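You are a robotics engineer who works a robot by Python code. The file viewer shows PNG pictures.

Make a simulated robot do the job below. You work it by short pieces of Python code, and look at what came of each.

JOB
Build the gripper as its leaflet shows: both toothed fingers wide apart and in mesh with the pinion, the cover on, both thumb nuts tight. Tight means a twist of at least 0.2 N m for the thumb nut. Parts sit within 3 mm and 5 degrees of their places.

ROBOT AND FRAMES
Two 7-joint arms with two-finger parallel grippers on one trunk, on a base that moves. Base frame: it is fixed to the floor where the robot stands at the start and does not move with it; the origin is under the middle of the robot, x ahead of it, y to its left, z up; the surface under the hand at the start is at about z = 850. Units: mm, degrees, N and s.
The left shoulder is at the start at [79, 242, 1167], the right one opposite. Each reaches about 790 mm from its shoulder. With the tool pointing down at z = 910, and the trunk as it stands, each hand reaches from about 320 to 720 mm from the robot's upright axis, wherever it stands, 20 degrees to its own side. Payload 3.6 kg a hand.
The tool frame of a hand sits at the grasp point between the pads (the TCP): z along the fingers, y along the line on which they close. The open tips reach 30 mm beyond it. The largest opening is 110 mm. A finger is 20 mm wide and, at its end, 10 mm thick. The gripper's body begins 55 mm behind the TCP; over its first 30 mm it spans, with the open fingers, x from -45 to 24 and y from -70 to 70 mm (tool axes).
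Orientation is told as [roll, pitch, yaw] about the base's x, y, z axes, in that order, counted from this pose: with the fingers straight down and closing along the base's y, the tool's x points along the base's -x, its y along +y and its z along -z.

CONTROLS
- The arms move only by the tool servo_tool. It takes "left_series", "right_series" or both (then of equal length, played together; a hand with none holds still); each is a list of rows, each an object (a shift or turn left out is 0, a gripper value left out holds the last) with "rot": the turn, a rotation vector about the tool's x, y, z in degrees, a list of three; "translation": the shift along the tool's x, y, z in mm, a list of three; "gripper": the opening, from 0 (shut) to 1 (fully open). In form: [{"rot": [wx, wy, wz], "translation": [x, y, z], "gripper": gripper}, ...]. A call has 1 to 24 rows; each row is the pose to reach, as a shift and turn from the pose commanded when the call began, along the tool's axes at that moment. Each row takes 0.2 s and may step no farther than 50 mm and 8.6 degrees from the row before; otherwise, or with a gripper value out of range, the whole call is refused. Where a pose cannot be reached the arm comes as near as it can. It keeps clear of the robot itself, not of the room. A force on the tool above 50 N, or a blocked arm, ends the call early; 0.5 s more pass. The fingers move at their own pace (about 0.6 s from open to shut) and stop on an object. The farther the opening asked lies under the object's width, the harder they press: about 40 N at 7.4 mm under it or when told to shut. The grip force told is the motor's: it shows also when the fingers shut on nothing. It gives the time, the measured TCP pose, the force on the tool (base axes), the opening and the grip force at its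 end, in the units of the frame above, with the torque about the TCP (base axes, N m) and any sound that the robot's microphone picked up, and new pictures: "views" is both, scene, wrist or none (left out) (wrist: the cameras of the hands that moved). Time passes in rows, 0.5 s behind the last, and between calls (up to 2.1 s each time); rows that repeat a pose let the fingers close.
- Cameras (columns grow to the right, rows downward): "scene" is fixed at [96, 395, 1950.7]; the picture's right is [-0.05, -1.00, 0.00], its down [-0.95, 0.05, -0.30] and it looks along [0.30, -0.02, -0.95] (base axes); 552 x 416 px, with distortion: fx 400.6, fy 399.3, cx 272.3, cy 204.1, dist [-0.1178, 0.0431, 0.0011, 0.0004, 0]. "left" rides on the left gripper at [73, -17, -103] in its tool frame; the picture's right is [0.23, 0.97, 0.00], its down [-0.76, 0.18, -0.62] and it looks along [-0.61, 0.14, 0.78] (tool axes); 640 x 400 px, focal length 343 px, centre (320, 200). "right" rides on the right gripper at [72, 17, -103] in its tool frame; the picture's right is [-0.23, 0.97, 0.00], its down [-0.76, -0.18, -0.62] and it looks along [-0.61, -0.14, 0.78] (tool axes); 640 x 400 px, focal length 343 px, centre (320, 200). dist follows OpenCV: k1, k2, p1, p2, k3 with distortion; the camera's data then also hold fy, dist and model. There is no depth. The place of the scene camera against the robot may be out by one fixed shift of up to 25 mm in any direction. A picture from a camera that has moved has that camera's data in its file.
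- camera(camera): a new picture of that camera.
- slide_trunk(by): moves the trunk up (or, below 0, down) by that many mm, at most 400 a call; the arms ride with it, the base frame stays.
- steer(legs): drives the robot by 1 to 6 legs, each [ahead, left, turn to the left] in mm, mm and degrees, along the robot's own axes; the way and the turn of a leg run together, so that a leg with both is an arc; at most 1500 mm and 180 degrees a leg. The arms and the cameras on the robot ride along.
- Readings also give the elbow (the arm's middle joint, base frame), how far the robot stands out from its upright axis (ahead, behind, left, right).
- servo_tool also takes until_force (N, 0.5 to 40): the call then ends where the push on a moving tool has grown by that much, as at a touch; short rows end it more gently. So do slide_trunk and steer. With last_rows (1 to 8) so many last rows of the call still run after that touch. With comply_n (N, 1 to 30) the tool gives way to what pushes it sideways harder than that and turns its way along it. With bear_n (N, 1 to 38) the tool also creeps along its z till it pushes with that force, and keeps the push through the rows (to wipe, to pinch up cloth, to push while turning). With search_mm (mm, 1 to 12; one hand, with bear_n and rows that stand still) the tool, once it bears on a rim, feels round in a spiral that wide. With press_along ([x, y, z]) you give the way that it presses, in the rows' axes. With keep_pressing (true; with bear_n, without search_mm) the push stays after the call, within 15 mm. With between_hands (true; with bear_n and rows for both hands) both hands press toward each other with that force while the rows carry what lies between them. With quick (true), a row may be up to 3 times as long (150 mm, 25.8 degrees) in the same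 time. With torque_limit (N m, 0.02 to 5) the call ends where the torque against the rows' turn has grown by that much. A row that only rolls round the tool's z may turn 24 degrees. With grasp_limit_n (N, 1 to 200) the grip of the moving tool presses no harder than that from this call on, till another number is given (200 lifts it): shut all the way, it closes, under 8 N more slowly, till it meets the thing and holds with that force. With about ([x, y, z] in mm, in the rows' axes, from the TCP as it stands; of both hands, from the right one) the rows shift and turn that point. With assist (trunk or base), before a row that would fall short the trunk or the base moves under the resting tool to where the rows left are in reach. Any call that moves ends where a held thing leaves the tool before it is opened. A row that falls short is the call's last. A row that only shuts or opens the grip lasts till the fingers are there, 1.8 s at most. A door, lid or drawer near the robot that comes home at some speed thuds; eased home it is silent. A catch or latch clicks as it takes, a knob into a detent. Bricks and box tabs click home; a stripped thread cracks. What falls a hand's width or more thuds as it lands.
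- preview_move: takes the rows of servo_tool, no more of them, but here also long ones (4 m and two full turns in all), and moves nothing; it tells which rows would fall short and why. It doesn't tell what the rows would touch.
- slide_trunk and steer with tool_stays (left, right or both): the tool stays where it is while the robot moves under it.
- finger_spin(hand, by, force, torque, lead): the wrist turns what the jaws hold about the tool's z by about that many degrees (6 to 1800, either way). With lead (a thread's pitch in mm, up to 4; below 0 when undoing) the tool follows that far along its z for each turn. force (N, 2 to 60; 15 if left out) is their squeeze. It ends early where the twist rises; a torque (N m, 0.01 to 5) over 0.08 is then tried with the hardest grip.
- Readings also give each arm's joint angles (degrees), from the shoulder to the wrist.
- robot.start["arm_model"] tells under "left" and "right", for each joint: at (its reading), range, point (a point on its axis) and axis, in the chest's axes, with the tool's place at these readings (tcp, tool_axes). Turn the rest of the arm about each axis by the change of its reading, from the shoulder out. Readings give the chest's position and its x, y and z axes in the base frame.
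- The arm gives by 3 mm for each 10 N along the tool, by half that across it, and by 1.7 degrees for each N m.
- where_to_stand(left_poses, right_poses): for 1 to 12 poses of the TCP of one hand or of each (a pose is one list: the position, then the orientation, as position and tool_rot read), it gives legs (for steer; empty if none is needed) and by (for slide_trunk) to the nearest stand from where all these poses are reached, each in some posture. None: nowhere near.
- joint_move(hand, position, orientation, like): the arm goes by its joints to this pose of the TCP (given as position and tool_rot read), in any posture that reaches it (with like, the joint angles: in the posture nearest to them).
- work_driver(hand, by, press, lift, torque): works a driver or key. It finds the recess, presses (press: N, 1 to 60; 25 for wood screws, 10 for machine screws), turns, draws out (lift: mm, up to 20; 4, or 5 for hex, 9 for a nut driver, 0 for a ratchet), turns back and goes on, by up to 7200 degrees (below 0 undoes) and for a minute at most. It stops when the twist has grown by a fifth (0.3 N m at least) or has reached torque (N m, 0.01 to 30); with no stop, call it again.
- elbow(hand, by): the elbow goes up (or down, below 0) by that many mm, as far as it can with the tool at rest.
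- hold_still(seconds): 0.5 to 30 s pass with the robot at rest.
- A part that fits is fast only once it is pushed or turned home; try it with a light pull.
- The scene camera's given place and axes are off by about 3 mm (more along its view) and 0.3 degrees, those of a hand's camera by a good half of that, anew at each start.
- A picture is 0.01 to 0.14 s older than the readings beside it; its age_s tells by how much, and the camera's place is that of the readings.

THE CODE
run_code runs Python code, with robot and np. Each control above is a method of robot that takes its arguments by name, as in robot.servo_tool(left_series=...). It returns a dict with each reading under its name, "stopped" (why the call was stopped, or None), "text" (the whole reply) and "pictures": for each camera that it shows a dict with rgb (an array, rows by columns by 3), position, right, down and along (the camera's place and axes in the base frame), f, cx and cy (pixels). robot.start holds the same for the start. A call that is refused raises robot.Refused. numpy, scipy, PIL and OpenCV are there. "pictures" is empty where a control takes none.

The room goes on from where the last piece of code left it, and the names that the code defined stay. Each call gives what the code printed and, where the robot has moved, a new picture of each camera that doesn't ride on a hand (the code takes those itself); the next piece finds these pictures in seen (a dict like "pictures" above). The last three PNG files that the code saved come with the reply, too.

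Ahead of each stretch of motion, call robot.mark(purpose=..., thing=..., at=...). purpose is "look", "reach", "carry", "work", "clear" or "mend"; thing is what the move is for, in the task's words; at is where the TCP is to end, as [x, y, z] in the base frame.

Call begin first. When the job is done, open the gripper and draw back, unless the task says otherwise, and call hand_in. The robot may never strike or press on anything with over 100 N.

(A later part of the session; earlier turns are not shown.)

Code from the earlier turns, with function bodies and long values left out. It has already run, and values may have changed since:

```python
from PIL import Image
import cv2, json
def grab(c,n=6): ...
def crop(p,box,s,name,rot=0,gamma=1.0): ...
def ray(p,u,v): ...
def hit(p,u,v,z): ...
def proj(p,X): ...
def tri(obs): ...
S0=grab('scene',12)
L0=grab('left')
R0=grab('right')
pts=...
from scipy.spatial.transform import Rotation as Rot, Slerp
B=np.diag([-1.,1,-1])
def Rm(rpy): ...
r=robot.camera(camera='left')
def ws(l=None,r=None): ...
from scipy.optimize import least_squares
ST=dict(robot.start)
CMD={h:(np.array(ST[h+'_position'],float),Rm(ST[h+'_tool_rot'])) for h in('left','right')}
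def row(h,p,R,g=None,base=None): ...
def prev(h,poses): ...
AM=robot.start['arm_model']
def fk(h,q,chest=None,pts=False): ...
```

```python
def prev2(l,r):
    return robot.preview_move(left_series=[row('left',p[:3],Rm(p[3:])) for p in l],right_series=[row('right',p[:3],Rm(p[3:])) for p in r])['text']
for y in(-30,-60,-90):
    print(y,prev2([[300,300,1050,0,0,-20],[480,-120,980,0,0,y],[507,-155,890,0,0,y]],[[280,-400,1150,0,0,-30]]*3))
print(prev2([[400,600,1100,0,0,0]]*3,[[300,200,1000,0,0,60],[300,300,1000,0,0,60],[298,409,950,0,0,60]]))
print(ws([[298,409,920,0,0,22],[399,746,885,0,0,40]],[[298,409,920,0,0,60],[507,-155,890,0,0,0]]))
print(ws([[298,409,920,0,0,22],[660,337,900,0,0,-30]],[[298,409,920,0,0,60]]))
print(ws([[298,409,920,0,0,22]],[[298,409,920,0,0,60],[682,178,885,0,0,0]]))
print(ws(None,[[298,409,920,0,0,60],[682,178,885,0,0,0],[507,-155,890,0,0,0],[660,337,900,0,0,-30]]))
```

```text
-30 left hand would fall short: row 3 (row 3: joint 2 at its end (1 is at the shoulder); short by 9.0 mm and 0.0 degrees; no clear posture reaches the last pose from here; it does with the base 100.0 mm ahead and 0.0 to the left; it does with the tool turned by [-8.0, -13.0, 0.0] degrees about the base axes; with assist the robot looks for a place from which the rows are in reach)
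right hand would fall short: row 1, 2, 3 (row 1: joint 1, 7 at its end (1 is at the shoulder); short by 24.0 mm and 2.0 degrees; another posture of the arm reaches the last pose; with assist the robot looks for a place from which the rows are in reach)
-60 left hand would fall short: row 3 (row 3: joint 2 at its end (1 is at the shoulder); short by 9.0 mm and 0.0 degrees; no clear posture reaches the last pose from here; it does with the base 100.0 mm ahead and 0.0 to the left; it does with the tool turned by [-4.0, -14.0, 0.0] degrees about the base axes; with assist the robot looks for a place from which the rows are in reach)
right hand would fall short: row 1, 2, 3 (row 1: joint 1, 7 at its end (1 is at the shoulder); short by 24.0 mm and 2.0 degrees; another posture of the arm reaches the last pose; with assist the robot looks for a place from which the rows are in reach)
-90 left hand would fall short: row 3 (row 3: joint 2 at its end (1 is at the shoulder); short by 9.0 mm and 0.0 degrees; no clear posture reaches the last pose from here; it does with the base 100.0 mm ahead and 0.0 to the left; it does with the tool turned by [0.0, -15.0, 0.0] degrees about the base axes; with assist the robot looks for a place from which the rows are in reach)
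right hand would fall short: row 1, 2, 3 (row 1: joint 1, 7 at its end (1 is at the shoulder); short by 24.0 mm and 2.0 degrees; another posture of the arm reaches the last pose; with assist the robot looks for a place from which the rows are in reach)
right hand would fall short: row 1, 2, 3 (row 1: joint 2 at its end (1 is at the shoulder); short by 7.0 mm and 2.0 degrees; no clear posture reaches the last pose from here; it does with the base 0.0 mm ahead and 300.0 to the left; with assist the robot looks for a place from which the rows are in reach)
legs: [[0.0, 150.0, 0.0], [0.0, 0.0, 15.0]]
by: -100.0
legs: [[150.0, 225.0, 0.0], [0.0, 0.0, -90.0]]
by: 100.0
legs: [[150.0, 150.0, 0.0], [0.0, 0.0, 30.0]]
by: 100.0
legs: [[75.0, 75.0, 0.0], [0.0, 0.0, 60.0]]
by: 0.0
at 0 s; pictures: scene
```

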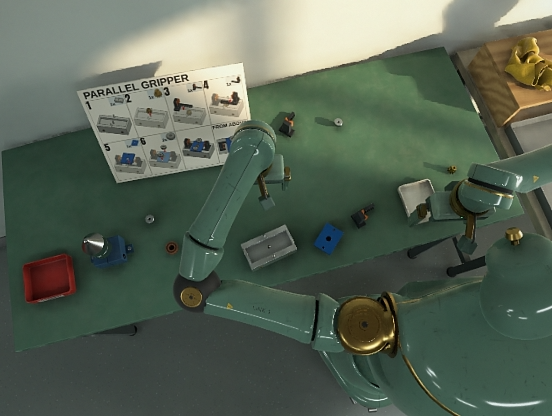

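```python
LOG=[]
def upd(r,show=True,h='left'):
    global ST
    ST.update({k:v for k,v in r.items() if k!='pictures'}); LOG.append({k:v for k,v in r.items() if k!='pictures'})
    if show:
        print('stop',r.get('stopped'),'t',r.get('time'),{k[len(h)+1:]:v for k,v in r.items() if k.startswith(h+'_') and 'elbow' not in k})
        ex={k:v for k,v in r.items() if not k.startswith(('left_','right_','chest','trunk','robot x','stands')) and k not in('pictures','text','stopped','time')}
        if ex: print(ex)
def sync(h): CMD[h]=(np.array(ST[h+'_position'],float),Rm(ST[h+'_tool_rot']))
robot.mark(purpose='reach',thing='pinion',at=[507,-155,895])
r=robot.steer(legs=[[35,0,0]]); upd(r); print(r['text'])
sync('left');sync('right')
L1=grab('left');R1=grab('right')
for h,p in(('left',L1),('right',R1)):
    R=Rm(ST[h+'_tool_rot']); print(h,p['position'],R.T@(p['position']-np.array(ST[h+'_position'])),[np.round(R.T@p[k],4).tolist() for k in('right','down','along')])
for rp in ([330,-400,1100,0,0,0],[300,-400,1100,0,0,20],[330,-400,1100,0,0,-30],[280,-330,1080,0,0,0]):
    print(rp,prev2([[360,230,1020,0,0,-50],[480,-120,980,0,0,-60],[507,-155,885,0,0,-60]],[rp]*3))
crop(L1,(0,0,640,400),2,'a.png');crop(R1,(0,0,640,400),2,'b.png')
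```

```text
stop None t 1.2 {'position': [431.0, 422.7, 1111.2], 'tool_rot': [0.0, 0.0, 0.1], 'wrist_force': [0.0, -0.7, -0.8], 'torque': [0.02, 0.0, 0.0], 'grip_width': 109.8, 'grip_force': 0.0, 'joint angles': [96.8, 79.0, -61.2, 110.9, 163.7, -152.9, 98.1]}
time: 1.2
left_position: [431.0, 422.7, 1111.2]
left_tool_rot: [0.0, 0.0, 0.1]
left_wrist_force: [0.0, -0.7, -0.8]
left_torque: [0.02, 0.0, 0.0]
left_grip_width: 109.8
left_grip_force: 0.0
left_joint angles: [96.8, 79.0, -61.2, 110.9, 163.7, -152.9, 98.1]
left_elbow: [198.4, 543.7, 1177.0]
right_position: [315.8, 44.8, 1169.6]
right_tool_rot: [0.0, 0.0, 0.0]
right_wrist_force: [-0.1, -0.2, -0.5]
right_torque: [0.04, 0.0, -0.01]
right_grip_width: 110.2
right_grip_force: 0.0
right_joint angles: [131.8, 4.7, -79.9, 108.0, -91.4, 110.9, -109.4]
right_elbow: [378.5, -240.3, 1338.6]
trunk travel left (down, up): [-283.0, 480.0]
robot x, y, heading: [36.8, -0.1, -0.2]
stands out: [446.0, 297.0, 611.0, 305.0]
chest position: [93.5, -0.2, 1170.5]
chest axes: [[0.9866, 0.0, -0.1631], [0.0, 1.0, -0.0002], [0.1631, 0.0002, 0.9866]]
left [ 358.3  406.2 1214.5] [  72.73  -16.37 -103.3 ] [[0.2272, 0.9738, -0.0006], [-0.7622, 0.1775, -0.6225], [-0.6061, 0.1419, 0.7826]]
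right [ 243.7   62.1 1272.3] [  72.1   17.3 -102.7] [[-0.2271, 0.9739, 0.0007], [-0.7629, -0.1774, -0.6218], [-0.6054, -0.1417, 0.7832]]
[330, -400, 1100, 0, 0, 0] right hand would fall short: row 1, 2, 3 (row 1: joint 1, 7 at its end (1 is at the shoulder); short by 64.0 mm and 0.0 degrees; another posture of the arm reaches the last pose; with assist the robot looks for a place from which the rows are in reach)
[300, -400, 1100, 0, 0, 20] right hand would fall short: row 1, 2, 3 (row 1: joint 4, 7 at its end (1 is at the shoulder); short by 109.0 mm and 5.0 degrees; another posture of the arm reaches the last pose; with assist the robot looks for a place from which the rows are in reach)
[330, -400, 1100, 0, 0, -30] every row is in reach
[280, -330, 1080, 0, 0, 0] right hand would fall short: row 1, 2, 3 (row 1: joint 4 at its end (1 is at the shoulder); short by 166.0 mm and 0.0 degrees; the last pose is in reach with the trunk moved by -100.0 mm; with assist the robot looks for a place from which the rows are in reach)
at 1 s; pictures: scene, a.png, b.png
```

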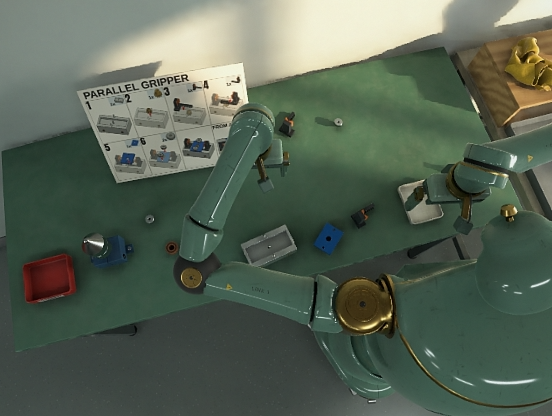

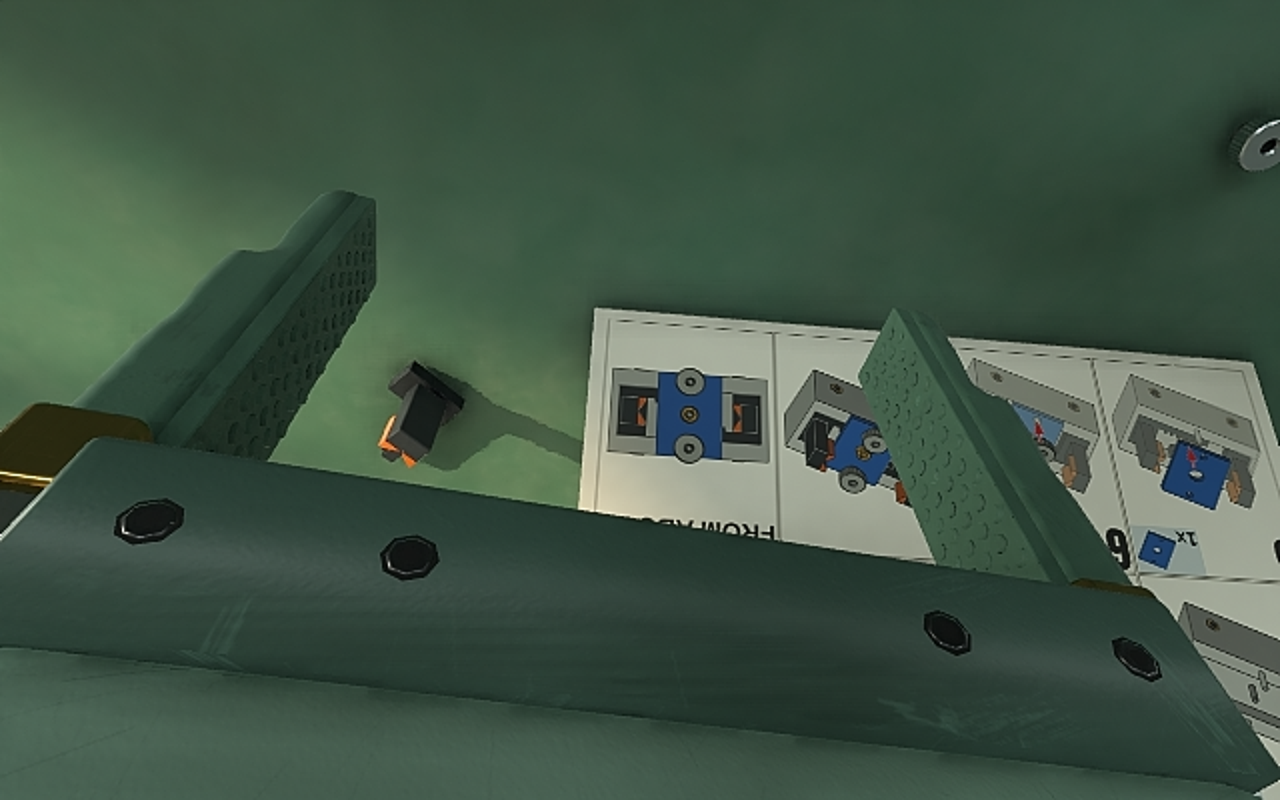

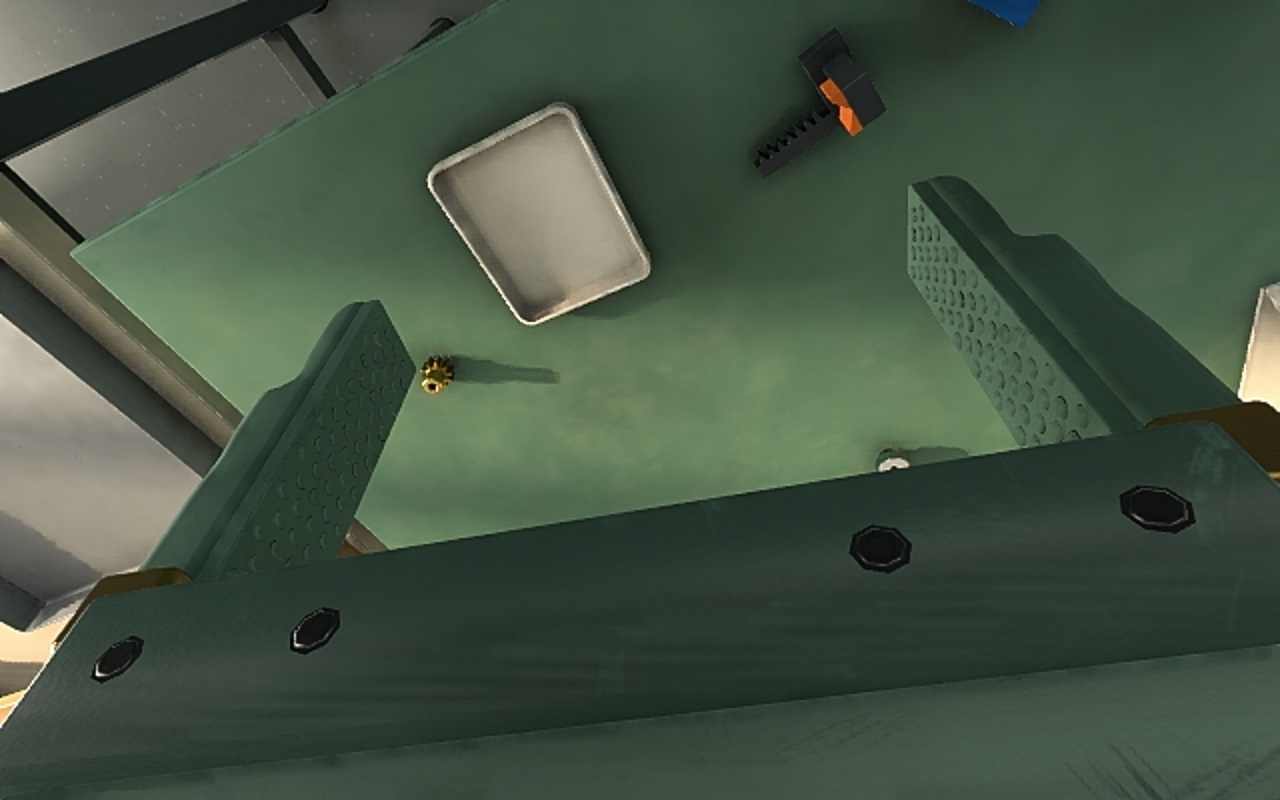

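```python
from scipy.interpolate import CubicSpline, PchipInterpolator
GR={'left':1.0,'right':1.0}
def plan(h,wps,n=None,step=40,rstep=7.5,g=None,ease=True):
    p0,R0_=CMD[h]
    Ps=[p0]+[np.array(w[:3],float) for w in wps]; Rs=[R0_]+[Rm(w[3:6]) for w in wps]
    d=[max(np.linalg.norm(Ps[i+1]-Ps[i])/step,np.degrees(Rot.from_matrix(Rs[i].T@Rs[i+1]).magnitude())/rstep,1e-3) for i in range(len(wps))]
    s=np.r_[0,np.cumsum(d)]
    f=PchipInterpolator(s,np.array(Ps)); sl=Slerp(s,Rot.from_matrix(np.array(Rs)))
    m=n or max(1,int(np.ceil(s[-1]+(1 if ease and s[-1]>1 else 0))))
    while True:
        w=np.ones(m)
        if ease and m>=3: w[0]=w[-1]=0.5
        t=np.clip(np.cumsum(w)/w.sum()*s[-1],0,s[-1])
        PP=np.vstack([p0,f(t)]);RR=[R0_]+list(sl(t).as_matrix())
        ok=np.linalg.norm(np.diff(PP,axis=0),axis=1).max()<49 and max(np.degrees(Rot.from_matrix(RR[i].T@RR[i+1]).magnitude()) for i in range(m))<8.5
        if ok: break
        assert n is None,'too few rows'
        m+=1
    rows=[row(h,PP[i+1],RR[i+1],g) for i in range(m)]
    return rows,(Ps[-1],Rs[-1])
def go(wps,h='left',g=None,hold=0,check=True,n=None,step=40,rstep=7.5,ease=True,**kw):
    if not hasattr(wps[0],'__len__'): wps=[wps]
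    rows,end=plan(h,wps,n,step,rstep,None if g is None else g/110.,ease)
    rows+= [rows[-1]]*hold
    if check:
        t=robot.preview_move(**{h+'_series':rows})['text']
        assert 'every row' in t,t
    r=robot.servo_tool(**{h+'_series':rows},**kw); CMD[h]=end; upd(r,h=h)
    if r['stopped']: print(r['text'][:400]); sync(h)
    return r
V={}
def snap(name,n=5,c='left'):
    p=grab(c,n); p['cmd']=(CMD[c][0].copy(),CMD[c][1].copy()); p['tcp']=(np.array(ST[c+'_position']),Rm(ST[c+'_tool_rot'])); p['q']=ST[c+'_joint angles']; V[name]=p
    R=p['cmd'][1]; print(name,'cam in cmd frame',R.T@(p['position']-p['cmd'][0]),'tcp-cmd',p['tcp'][0]-p['cmd'][0])
    return p
CMD['left']=(np.array([430.7,422.7,1111.3]),Rm([0,0,0.05]))
lr,le=plan('left',[[385,175,990,0,0,-50]],n=12,g=50/110)
rr,re=plan('right',[[390,-180,1170,0,0,-15],[370,-410,1150,0,0,-35]],n=13)
lr=[dict(translation=[0,0,0])]+lr
t=robot.preview_move(left_series=lr,right_series=rr)['text'];print(t)
if 'every row' in t:
    robot.mark(purpose='reach',thing='pinion',at=[507,-155,895])
    r=robot.servo_tool(left_series=lr,right_series=rr);upd(r);CMD['left']=le;CMD['right']=re
    print(r['right_position'],r['right_elbow'],r['left_elbow'])
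    p=snap('a1');crop(p,(0,0,640,400),2.5,'a.png',gamma=0.7)
```

```text
every row is in reach
stop None t 4.9 {'position': [384.6, 176.3, 990.4], 'tool_rot': [-0.2, 0.1, -50.0], 'wrist_force': [1.0, -0.6, -0.6], 'torque': [-0.02, 0.0, -0.03], 'grip_width': 50.1, 'grip_force': 0.1, 'joint angles': [84.0, 47.7, -70.1, 136.2, 135.8, -129.6, 83.4]}
{"left joints allow a turn about the tool's z of": [280.0, -130.0], "right joints allow a turn about the tool's z of": [350.0, 0.0]}
[371.2, -409.7, 1153.1] [155.8, -550.8, 1208.7] [339.8, 453.3, 1116.2]
a1 cam in cmd frame [  73.88  -17.11 -103.7 ] tcp-cmd [-0.4  1.3  0.4]
at 5 s; pictures: scene, a.png
```

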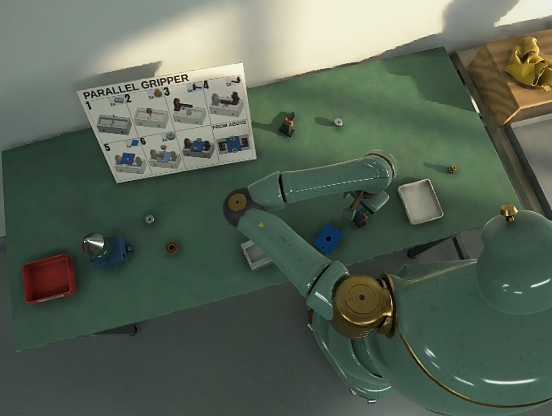

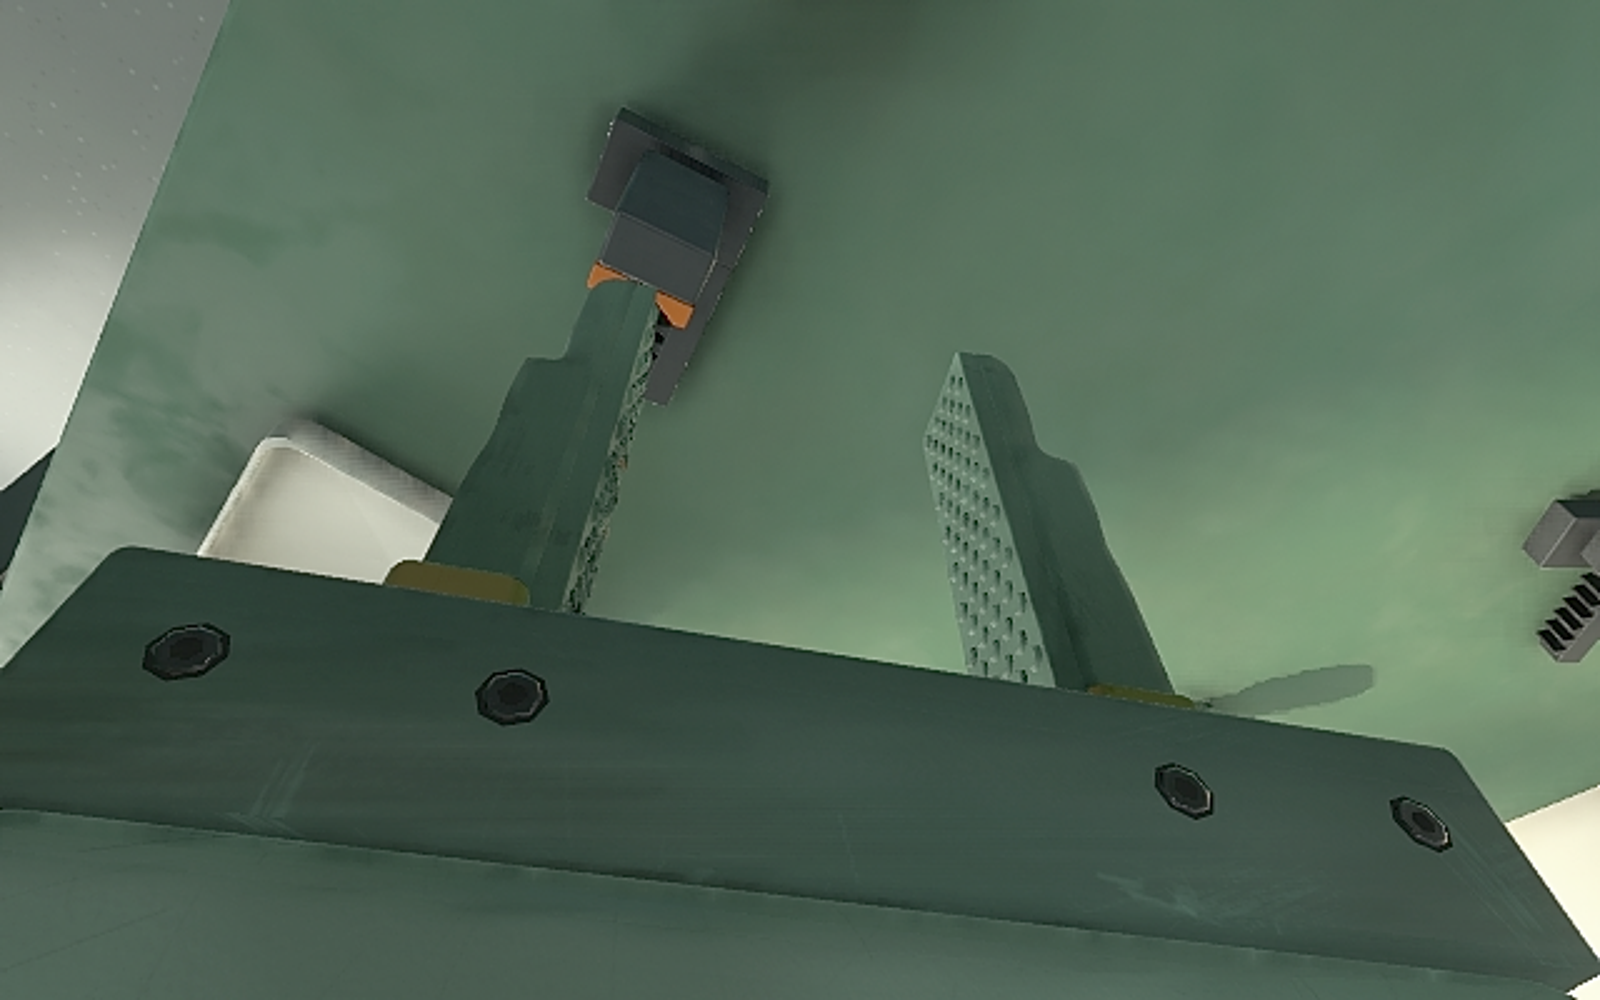

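```python
def gcrop(p,box,s,name,gamma=1.0,marks=None,lines=None,tick=10,stretch=False):
    a=p['rgb'].astype(float)
    x0,y0,x1,y1=box; a=a[y0:y1,x0:x1]
    if stretch:
        lo,hi=np.percentile(a,0.5),np.percentile(a,99.5); a=np.clip((a-lo)/(hi-lo),0,1)*255
    a=(255*(a/255.)**gamma).astype(np.uint8)
    a=cv2.resize(a,None,fx=s,fy=s,interpolation=cv2.INTER_CUBIC)
    T=lambda q:(int(round((q[0]-x0)*s*16-8)),int(round((q[1]-y0)*s*16-8)))   # continuous px coords: pixel i spans [i,i+1]
    for u in range(-(-x0//tick)*tick,x1,tick):
        X=int((u-x0)*s);cv2.line(a,(X,0),(X,8),(255,255,0),1);cv2.putText(a,str(u),(X-14,22),0,0.42,(255,255,0),1)
    for v in range(-(-y0//tick)*tick,y1,tick):
        Y=int((v-y0)*s);cv2.line(a,(0,Y),(8,Y),(255,255,0),1);cv2.putText(a,str(v),(10,Y+4),0,0.42,(255,255,0),1)
    for q in (marks if marks is not None else []): cv2.circle(a,T(q),40,(255,0,0),1,cv2.LINE_AA,4)
    for L in (lines or []):
        for i in range(len(L)-1): cv2.line(a,T(L[i]),T(L[i+1]),(255,0,255),1,cv2.LINE_AA,4)
    Image.fromarray(a).save(name)
gcrop(V['a1'],(220,30,330,170),9,'b.png',gamma=0.7,stretch=True)
r=go([[497,-140,950,0,0,-55]],g=40)
p=snap('p1');crop(p,(0,0,640,400),2,'a.png',gamma=0.8)
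u,v=proj(p,[507,-155,860])[0].astype(int); gcrop(p,(u-50,v-45,u+50,v+45),12,'c.png',gamma=0.8)
```

```text
stop None t 7.4 {'position': [496.1, -141.2, 950.1], 'tool_rot': [-0.2, 0.2, -54.8], 'wrist_force': [-0.6, 0.7, -0.2], 'torque': [-0.03, -0.02, 0.02], 'grip_width': 40.1, 'grip_force': 0.1, 'joint angles': [81.7, -17.2, -70.3, 62.8, 110.0, -129.7, 65.9]}
{"left joints allow a turn about the tool's z of": [240.0, -140.0]}
p1 cam in cmd frame [  70.48  -16.45 -103.5 ] tcp-cmd [-0.9 -1.2  0.1]
at 7 s; pictures: scene, b.png, a.png, c.png
```

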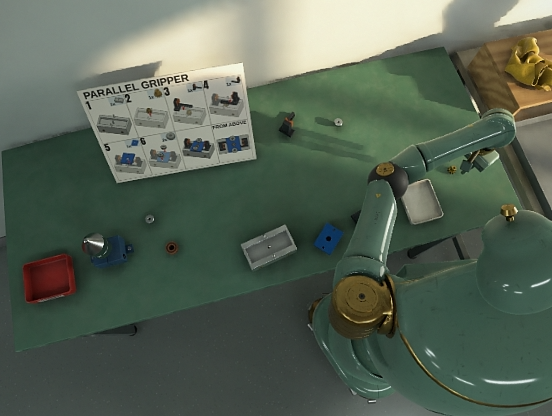

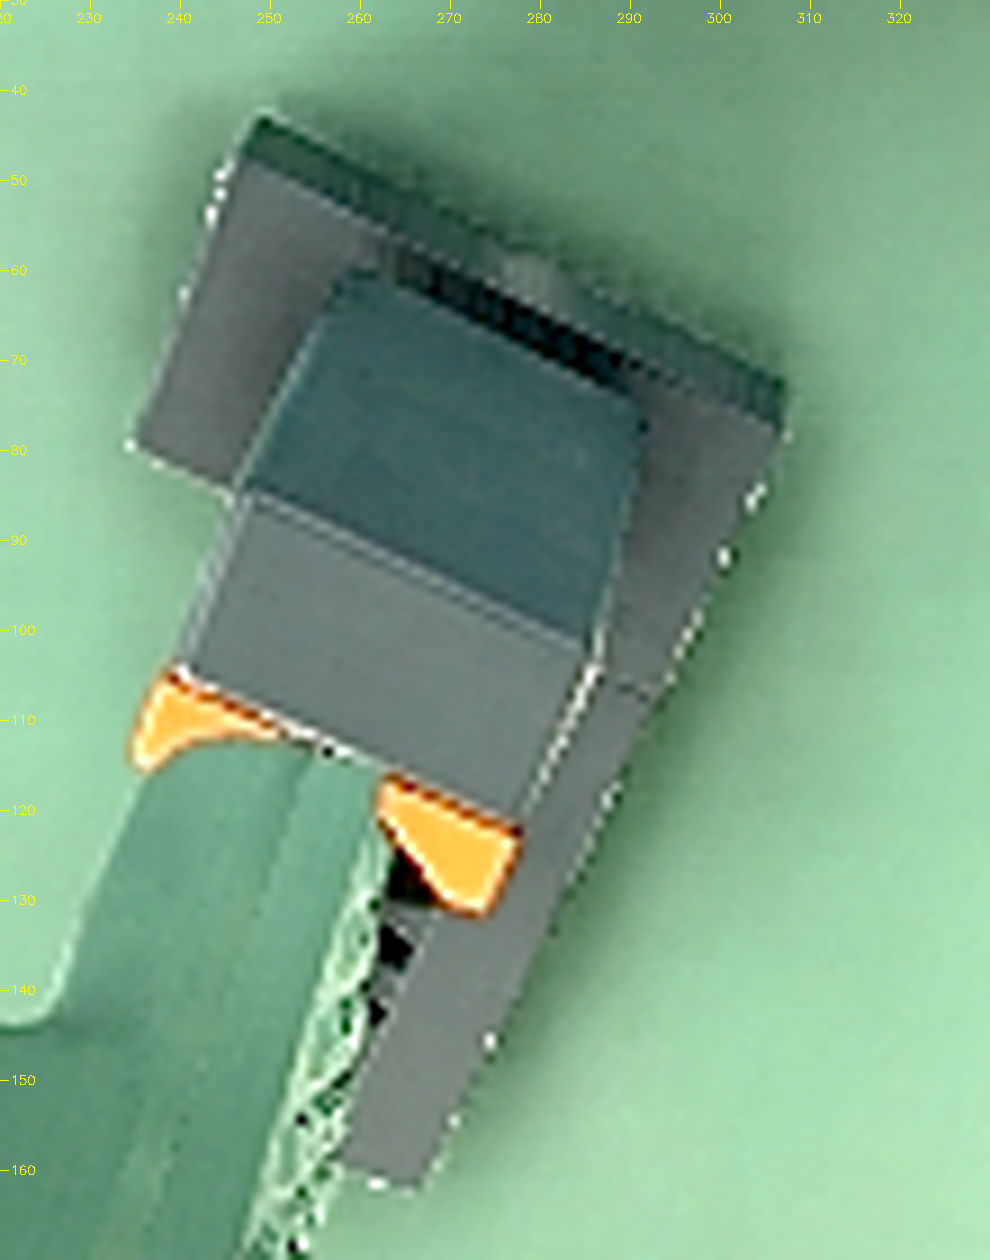

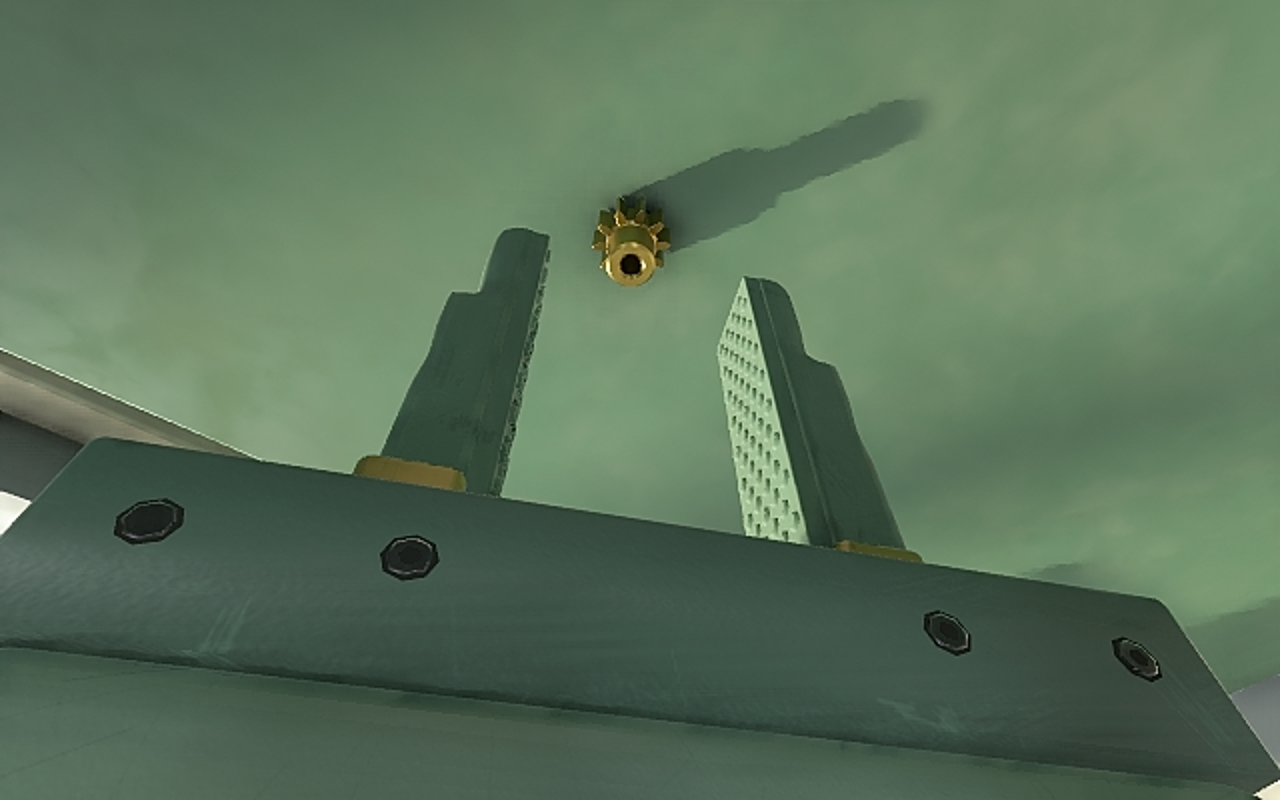

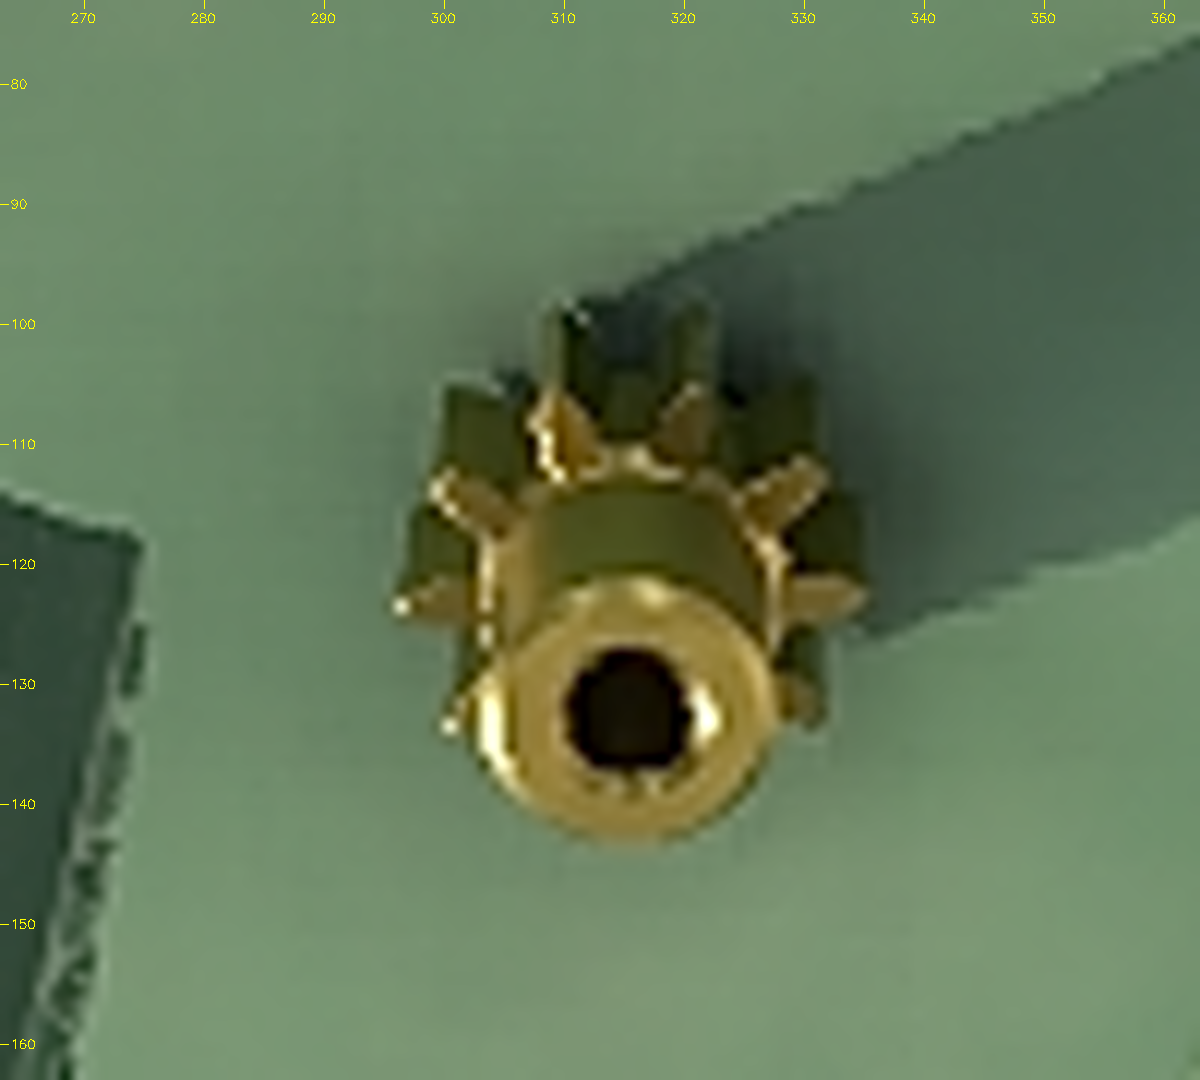

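```python
def multi(items,name,cols=2):
    ims=[]
    for p,box,s,kw in items:
        gcrop(p,box,s,'/tmp/t.bmp',**kw); ims.append(Image.open('/tmp/t.bmp').copy())
    w=max(i.width for i in ims);h=max(i.height for i in ims);rows=-(-len(ims)//cols)
    o=Image.new('RGB',(w*cols,h*rows))
    for k,i in enumerate(ims): o.paste(i,(k%cols*w,k//cols*h))
    o.save(name)
k=dict(stretch=True,gamma=0.8)
multi([(L0,(150,85,210,155),9,k),(L0,(420,140,480,210),9,k),(V['p1'],(235,105,295,175),9,k),(V['p1'],(345,125,405,195),9,k),(V['a1'],(355,125,415,195),9,k)],'a.png',3)
multi([(R0,(210,185,250,225),15,k),(R1,(200,167,240,207),15,k)],'b.png')
```

```text
at 7 s; pictures: a.png, b.png
```

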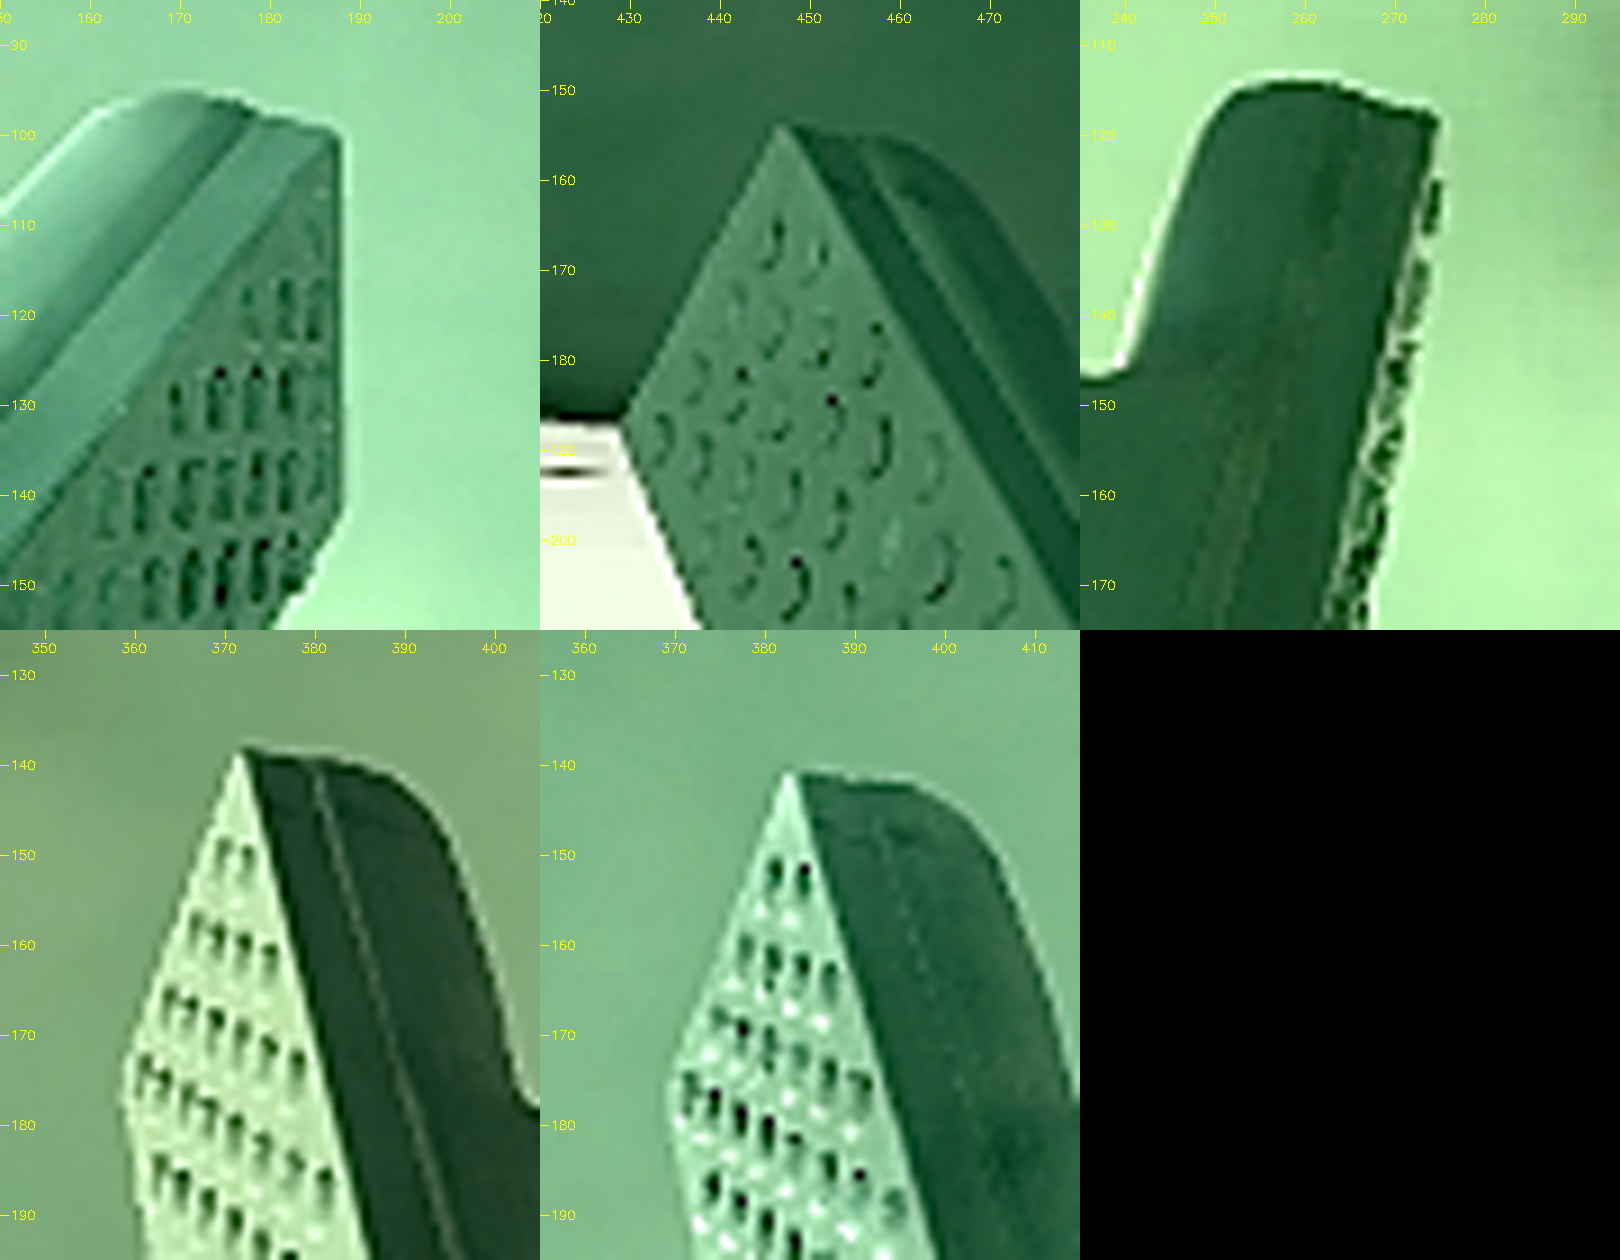

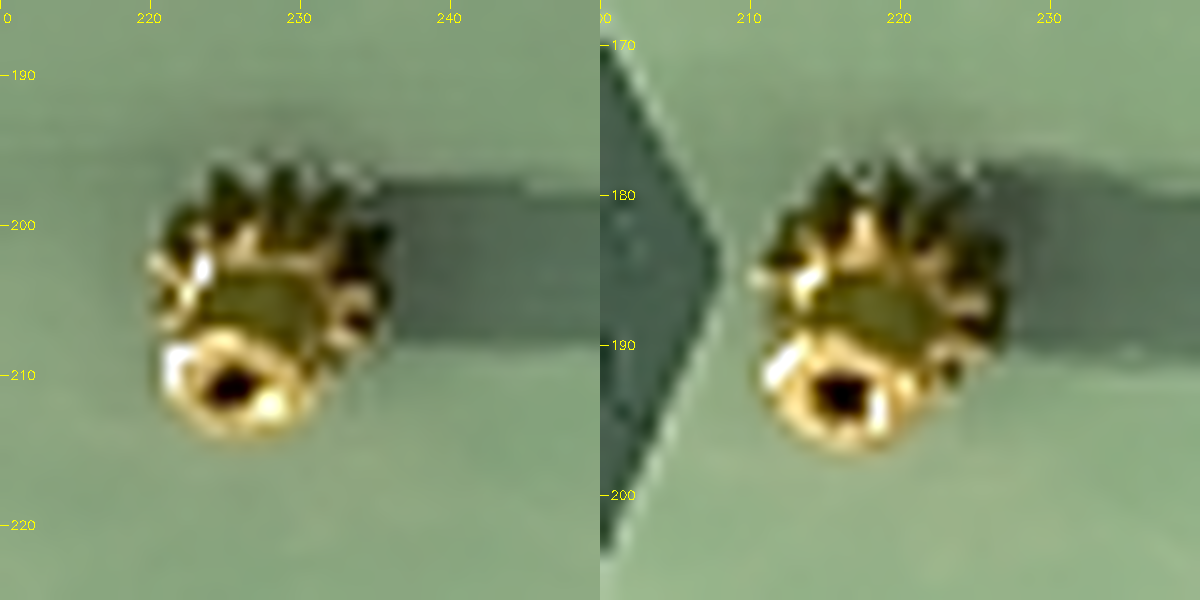

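```python
F=342.9
A0=np.array([[0.2270,0.9739,0],[-0.7620,0.1776,-0.6227],[-0.6064,0.1414,0.7825]]).T
U,_,Vt=np.linalg.svd(A0);A0=U@Vt   # columns: right, down, along in tool frame
C0=np.array([72.6,-16.8,-103.3])
MT={'c':C0.copy(),'A':A0.copy()}
def ptool(X,c=None,A=None):
    c=MT['c'] if c is None else c;A=MT['A'] if A is None else A
    Y=(np.atleast_2d(X)-c)@A; return np.c_[320+F*Y[:,0]/Y[:,2],200+F*Y[:,1]/Y[:,2]]
tips=[(1,-55,187.9,99.3),(-1,-55,188.3,142.3),(1,55,446.9,153.5),(-1,55,428.7,187.6),(1,-20,275,117.7),(1,20,371.7,138),(-1,20,358.3,175),(1,25,382.7,140.3),(-1,25,368.7,176.7)]
def res(x):
    c=C0+x[:3];A=Rot.from_rotvec(x[3:6],degrees=True).as_matrix()@A0
    e=[ptool([s*x[6],y+np.sign(y)*x[7],30],c,A)[0]-(u,v) for s,y,u,v in tips]
    return np.r_[np.ravel(e)/0.4,x[:3]/3,x[3:6]/0.2]
s=least_squares(res,np.r_[np.zeros(6),10,0]);print(s.x,s.fun*0.4)
MT['c']=C0+s.x[:3];MT['A']=Rot.from_rotvec(s.x[3:6],degrees=True).as_matrix()@A0
def mycam(p,pose=None):
    P_,R_=pose or p['cmd'];q=dict(p);A=R_@MT['A']
    q.update(position=P_+R_@MT['c'],right=A[:,0],down=A[:,1],along=A[:,2]);return q
def hittool(u,v,z):
    d=MT['A']@np.array([(u-320)/F,(v-200)/F,1]);return MT['c']+d*(z-MT['c'][2])/d[2]
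tp={0:(296.0,123.5),1:(299.2,113.0),2:(308.6,106.2),3:(321.2,105.3),4:(331.3,111.8),5:(335.3,122.7),6:(331,133.3),9:(300.3,133.7)}
bt={2:(309.7,98.5),3:(321.5,98),4:(330.5,104.5),1:(300.8,105.5)}
for cam in (V['p1'],mycam(V['p1'])):
    def res(x):
        f=lambda k,z:[x[0]+x[6]*np.cos(np.radians(x[5]-36*k)),x[1]+x[6]*np.sin(np.radians(x[5]-36*k)),z]
        e=[proj(cam,f(k,x[3]))[0]-uv for k,uv in tp.items()]+[proj(cam,f(k,x[2]))[0]-uv for k,uv in bt.items()]+[proj(cam,[x[0],x[1],x[4]])[0]-(315.4,132.3)]
        return np.r_[np.ravel(e),(x[2]-850)]
    s=least_squares(res,[507,-155,850,862,876,-140,12]);print(s.x,np.abs(s.fun).max())
    print(tri([(cam,315.4,132.3),(R0,225.5,210.8),(R1,216.1,193.3)]))
```

```text
[ 1.29 -0.04  1.37 -0.11  0.02  0.21  9.8   0.92] [-0.07  0.18  0.   -0.23 -0.05  0.06 -0.19  0.56  0.08 -0.01  0.02 -0.12
  0.13 -0.29  0.06 -0.12  0.01 -0.02  0.17 -0.01  0.18 -0.21  0.04  0.42]
[ 509.84 -155.87  850.    861.18  873.06 -130.27   11.75] 0.564328081357246
(array([ 511.76, -158.58,  866.42]), [0.69, 1.06, 1.71])
[ 508.05 -152.93  850.    861.03  872.77 -130.89   11.68] 0.6672250600328198
(array([ 506.5 , -153.83,  874.2 ]), [1.7, 0.57, 1.87])
at 7 s; pictures: none, as the robot has not moved
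```

```python
r=go([[507.5,-152.5,915,0,0,-55],[508.3,-153.6,893.5,0,0,-55]],step=25)
p=snap('p2');gcrop(p,(240,100,400,210),9,'a.png',gamma=0.8)
```

```text
stop None t 9.2 {'position': [509.1, -153.4, 893.4], 'tool_rot': [0.0, 0.1, -54.8], 'wrist_force': [-0.5, 0.1, -0.7], 'torque': [0.0, 0.02, -0.01], 'grip_width': 40.1, 'grip_force': 0.0, 'joint angles': [76.5, -21.3, -71.0, 51.9, 96.8, -119.6, 53.3]}
{"left joints allow a turn about the tool's z of": [220.0, -120.0]}
p2 cam in cmd frame [  71.55  -16.92 -104.9 ] tcp-cmd [ 0.8  0.2 -0.1]
at 9 s; pictures: scene, a.png
```

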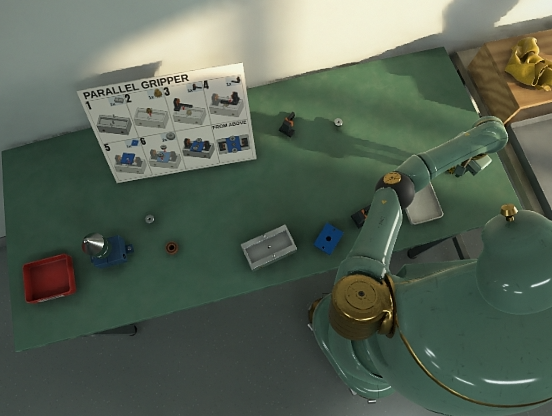

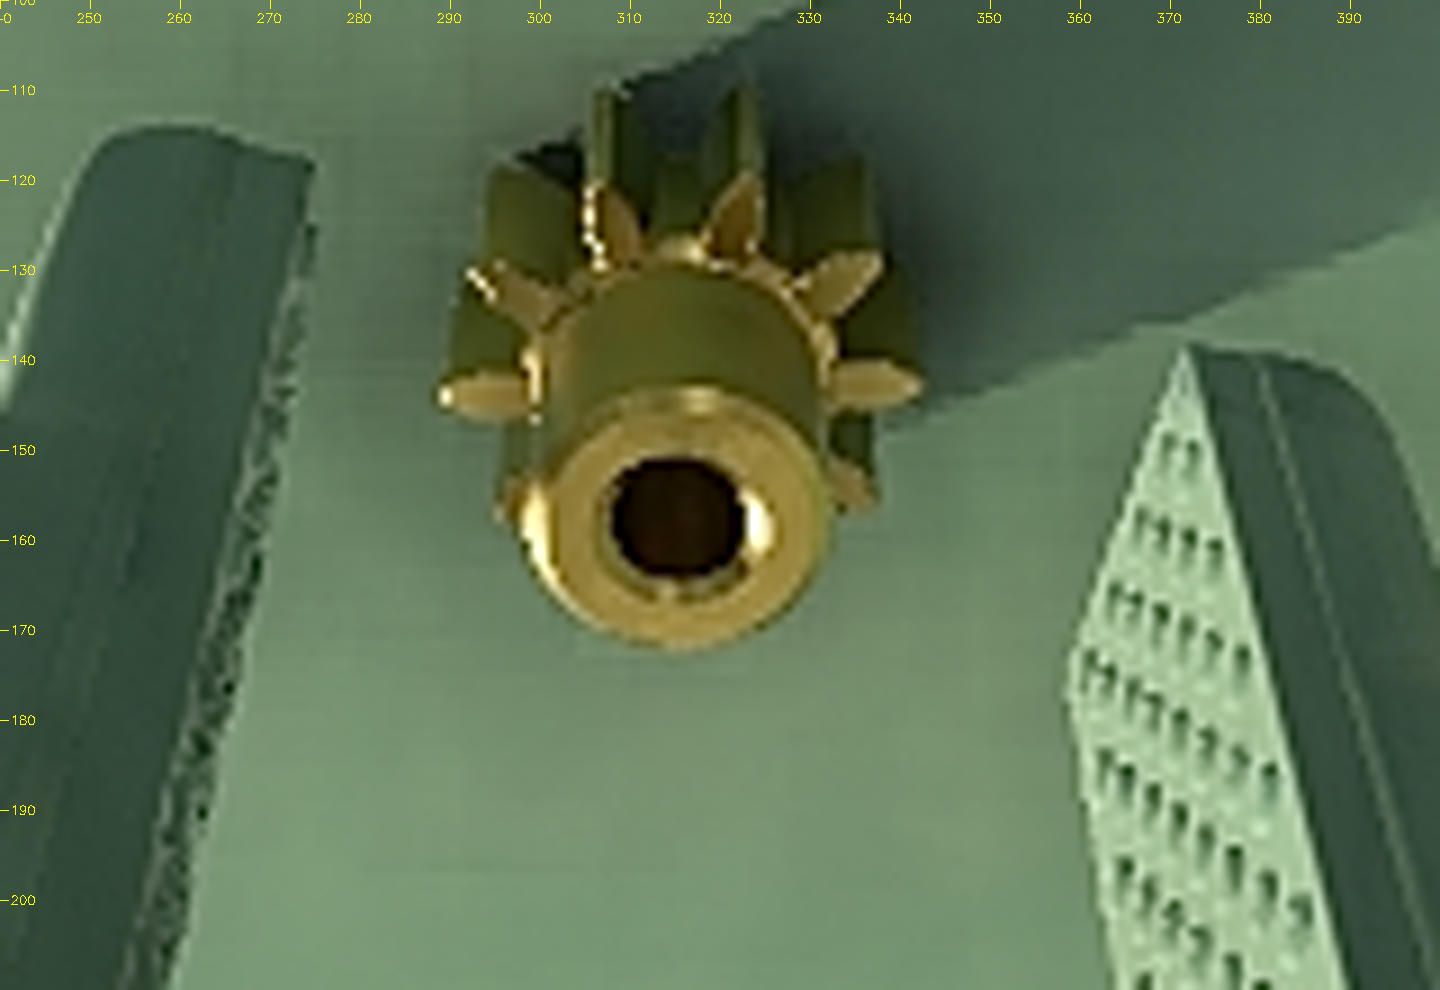

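```python
tp2={0:(288.6,144.2),1:(292.3,130.0),2:(305.9,120.2),3:(323.5,119.4),4:(337.7,128.6),5:(342.6,142.7),6:(337.0,156.4),9:(295.6,157.8)}
bt2={2:(307.2,109.7),3:(323,109.2),4:(335.8,117.5),1:(295,118.7)}
def fitpin(tp,bt,top,rad=None,ztop=None):
    def res(x):
        f=lambda k,z:[x[0]+x[6]*np.cos(np.radians(x[5]+36*k)),x[1]+x[6]*np.sin(np.radians(x[5]+36*k)),z]
        e=[ptool(f(k,x[3]))[0]-uv for k,uv in tp.items()]+[ptool(f(k,x[2]))[0]-uv for k,uv in bt.items()]+[ptool([x[0],x[1],x[4]])[0]-top]
        return np.r_[np.ravel(e),(x[6]-rad)*100 if rad else (x[3]-ztop)*10]
    s=least_squares(res,[0,0,44,32,20,-100,12]);print(s.x,np.abs(s.fun).max());return s.x
for rad in(12,11.8):
    for nm,a in(('p1',(tp,bt,(315.4,132.3))),('p2',(tp2,bt2,(315.3,157.9)))):
        x=fitpin(*a,rad=rad);P_,R_=V[nm]['cmd'];print(P_+R_@x[[0,1,3]])
print(tri([(mycam(V['p1']),315.4,132.3),(mycam(V['p2']),315.3,157.9)]))
print(hittool(297.8,158,22),hittool(332.7,157.5,22),hittool(307.5,158,22),hittool(323.3,157.5,22))
```

```text
[ -19.41    2.14  105.51   94.18   82.12 -104.11   12.  ] 0.6672252227281206
[ 509.89 -154.67  855.82]
[  -0.65   -1.48   45.47   34.43   22.16 -104.65   12.  ] 0.6983067126565743
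[ 507.46 -154.98  859.07]
[ -17.86    1.83  102.05   90.91   79.05 -104.11   11.8 ] 0.6672250221712375
[ 508.74 -153.58  859.09]
[   0.59   -1.74   43.01   32.16   20.09 -104.65   11.8 ] 0.6983065424961978
[ 506.54 -154.11  861.34]
(array([ 507.1 , -153.4 ,  873.52]), [0.96, 0.96])
[-2.25 -8.73 22.  ] [ 1.25  5.53 22.  ] [-1.35 -4.75 22.  ] [ 0.37  1.67 22.  ]
at 9 s; pictures: none, as the robot has not moved
```

```python
def pose(h='left'):
    P_,R_=CMD[h];return np.r_[P_,Rot.from_matrix(R_@B).as_euler('xyz',degrees=True)]
def rel(dt=(0,0,0),dw=(0,0,0),dyaw=0):
    q=pose();q[:3]+=CMD['left'][1]@np.array(dt,float)+np.array(dw,float);q[5]+=dyaw;return q
t=rel((0,-1.5,0))
r=robot.servo_tool(left_series=[row('left',t[:3],Rm(t[3:]),24/110),row('left',t[:3],Rm(t[3:]),0)],grasp_limit_n=30);CMD['left']=(t[:3],Rm(t[3:]));upd(r)
p=snap('p3');gcrop(p,(260,95,380,195),11,'a.png',gamma=0.8)
```

```text
stop None t 10.7 {'position': [508.7, -154.8, 894.4], 'tool_rot': [0.0, 0.2, -54.8], 'wrist_force': [0.3, 0.3, 1.4], 'torque': [0.05, 0.01, 0.03], 'grip_width': 12.7, 'grip_force': 28.1, 'joint angles': [76.6, -21.6, -71.0, 51.8, 97.2, -120.0, 53.7]}
{"left joints allow a turn about the tool's z of": [220.0, -120.0]}
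p3 cam in cmd frame [  71.11  -15.85 -104.5 ] tcp-cmd [ 1.63 -0.34  0.9 ]
at 11 s; pictures: scene, a.png
```

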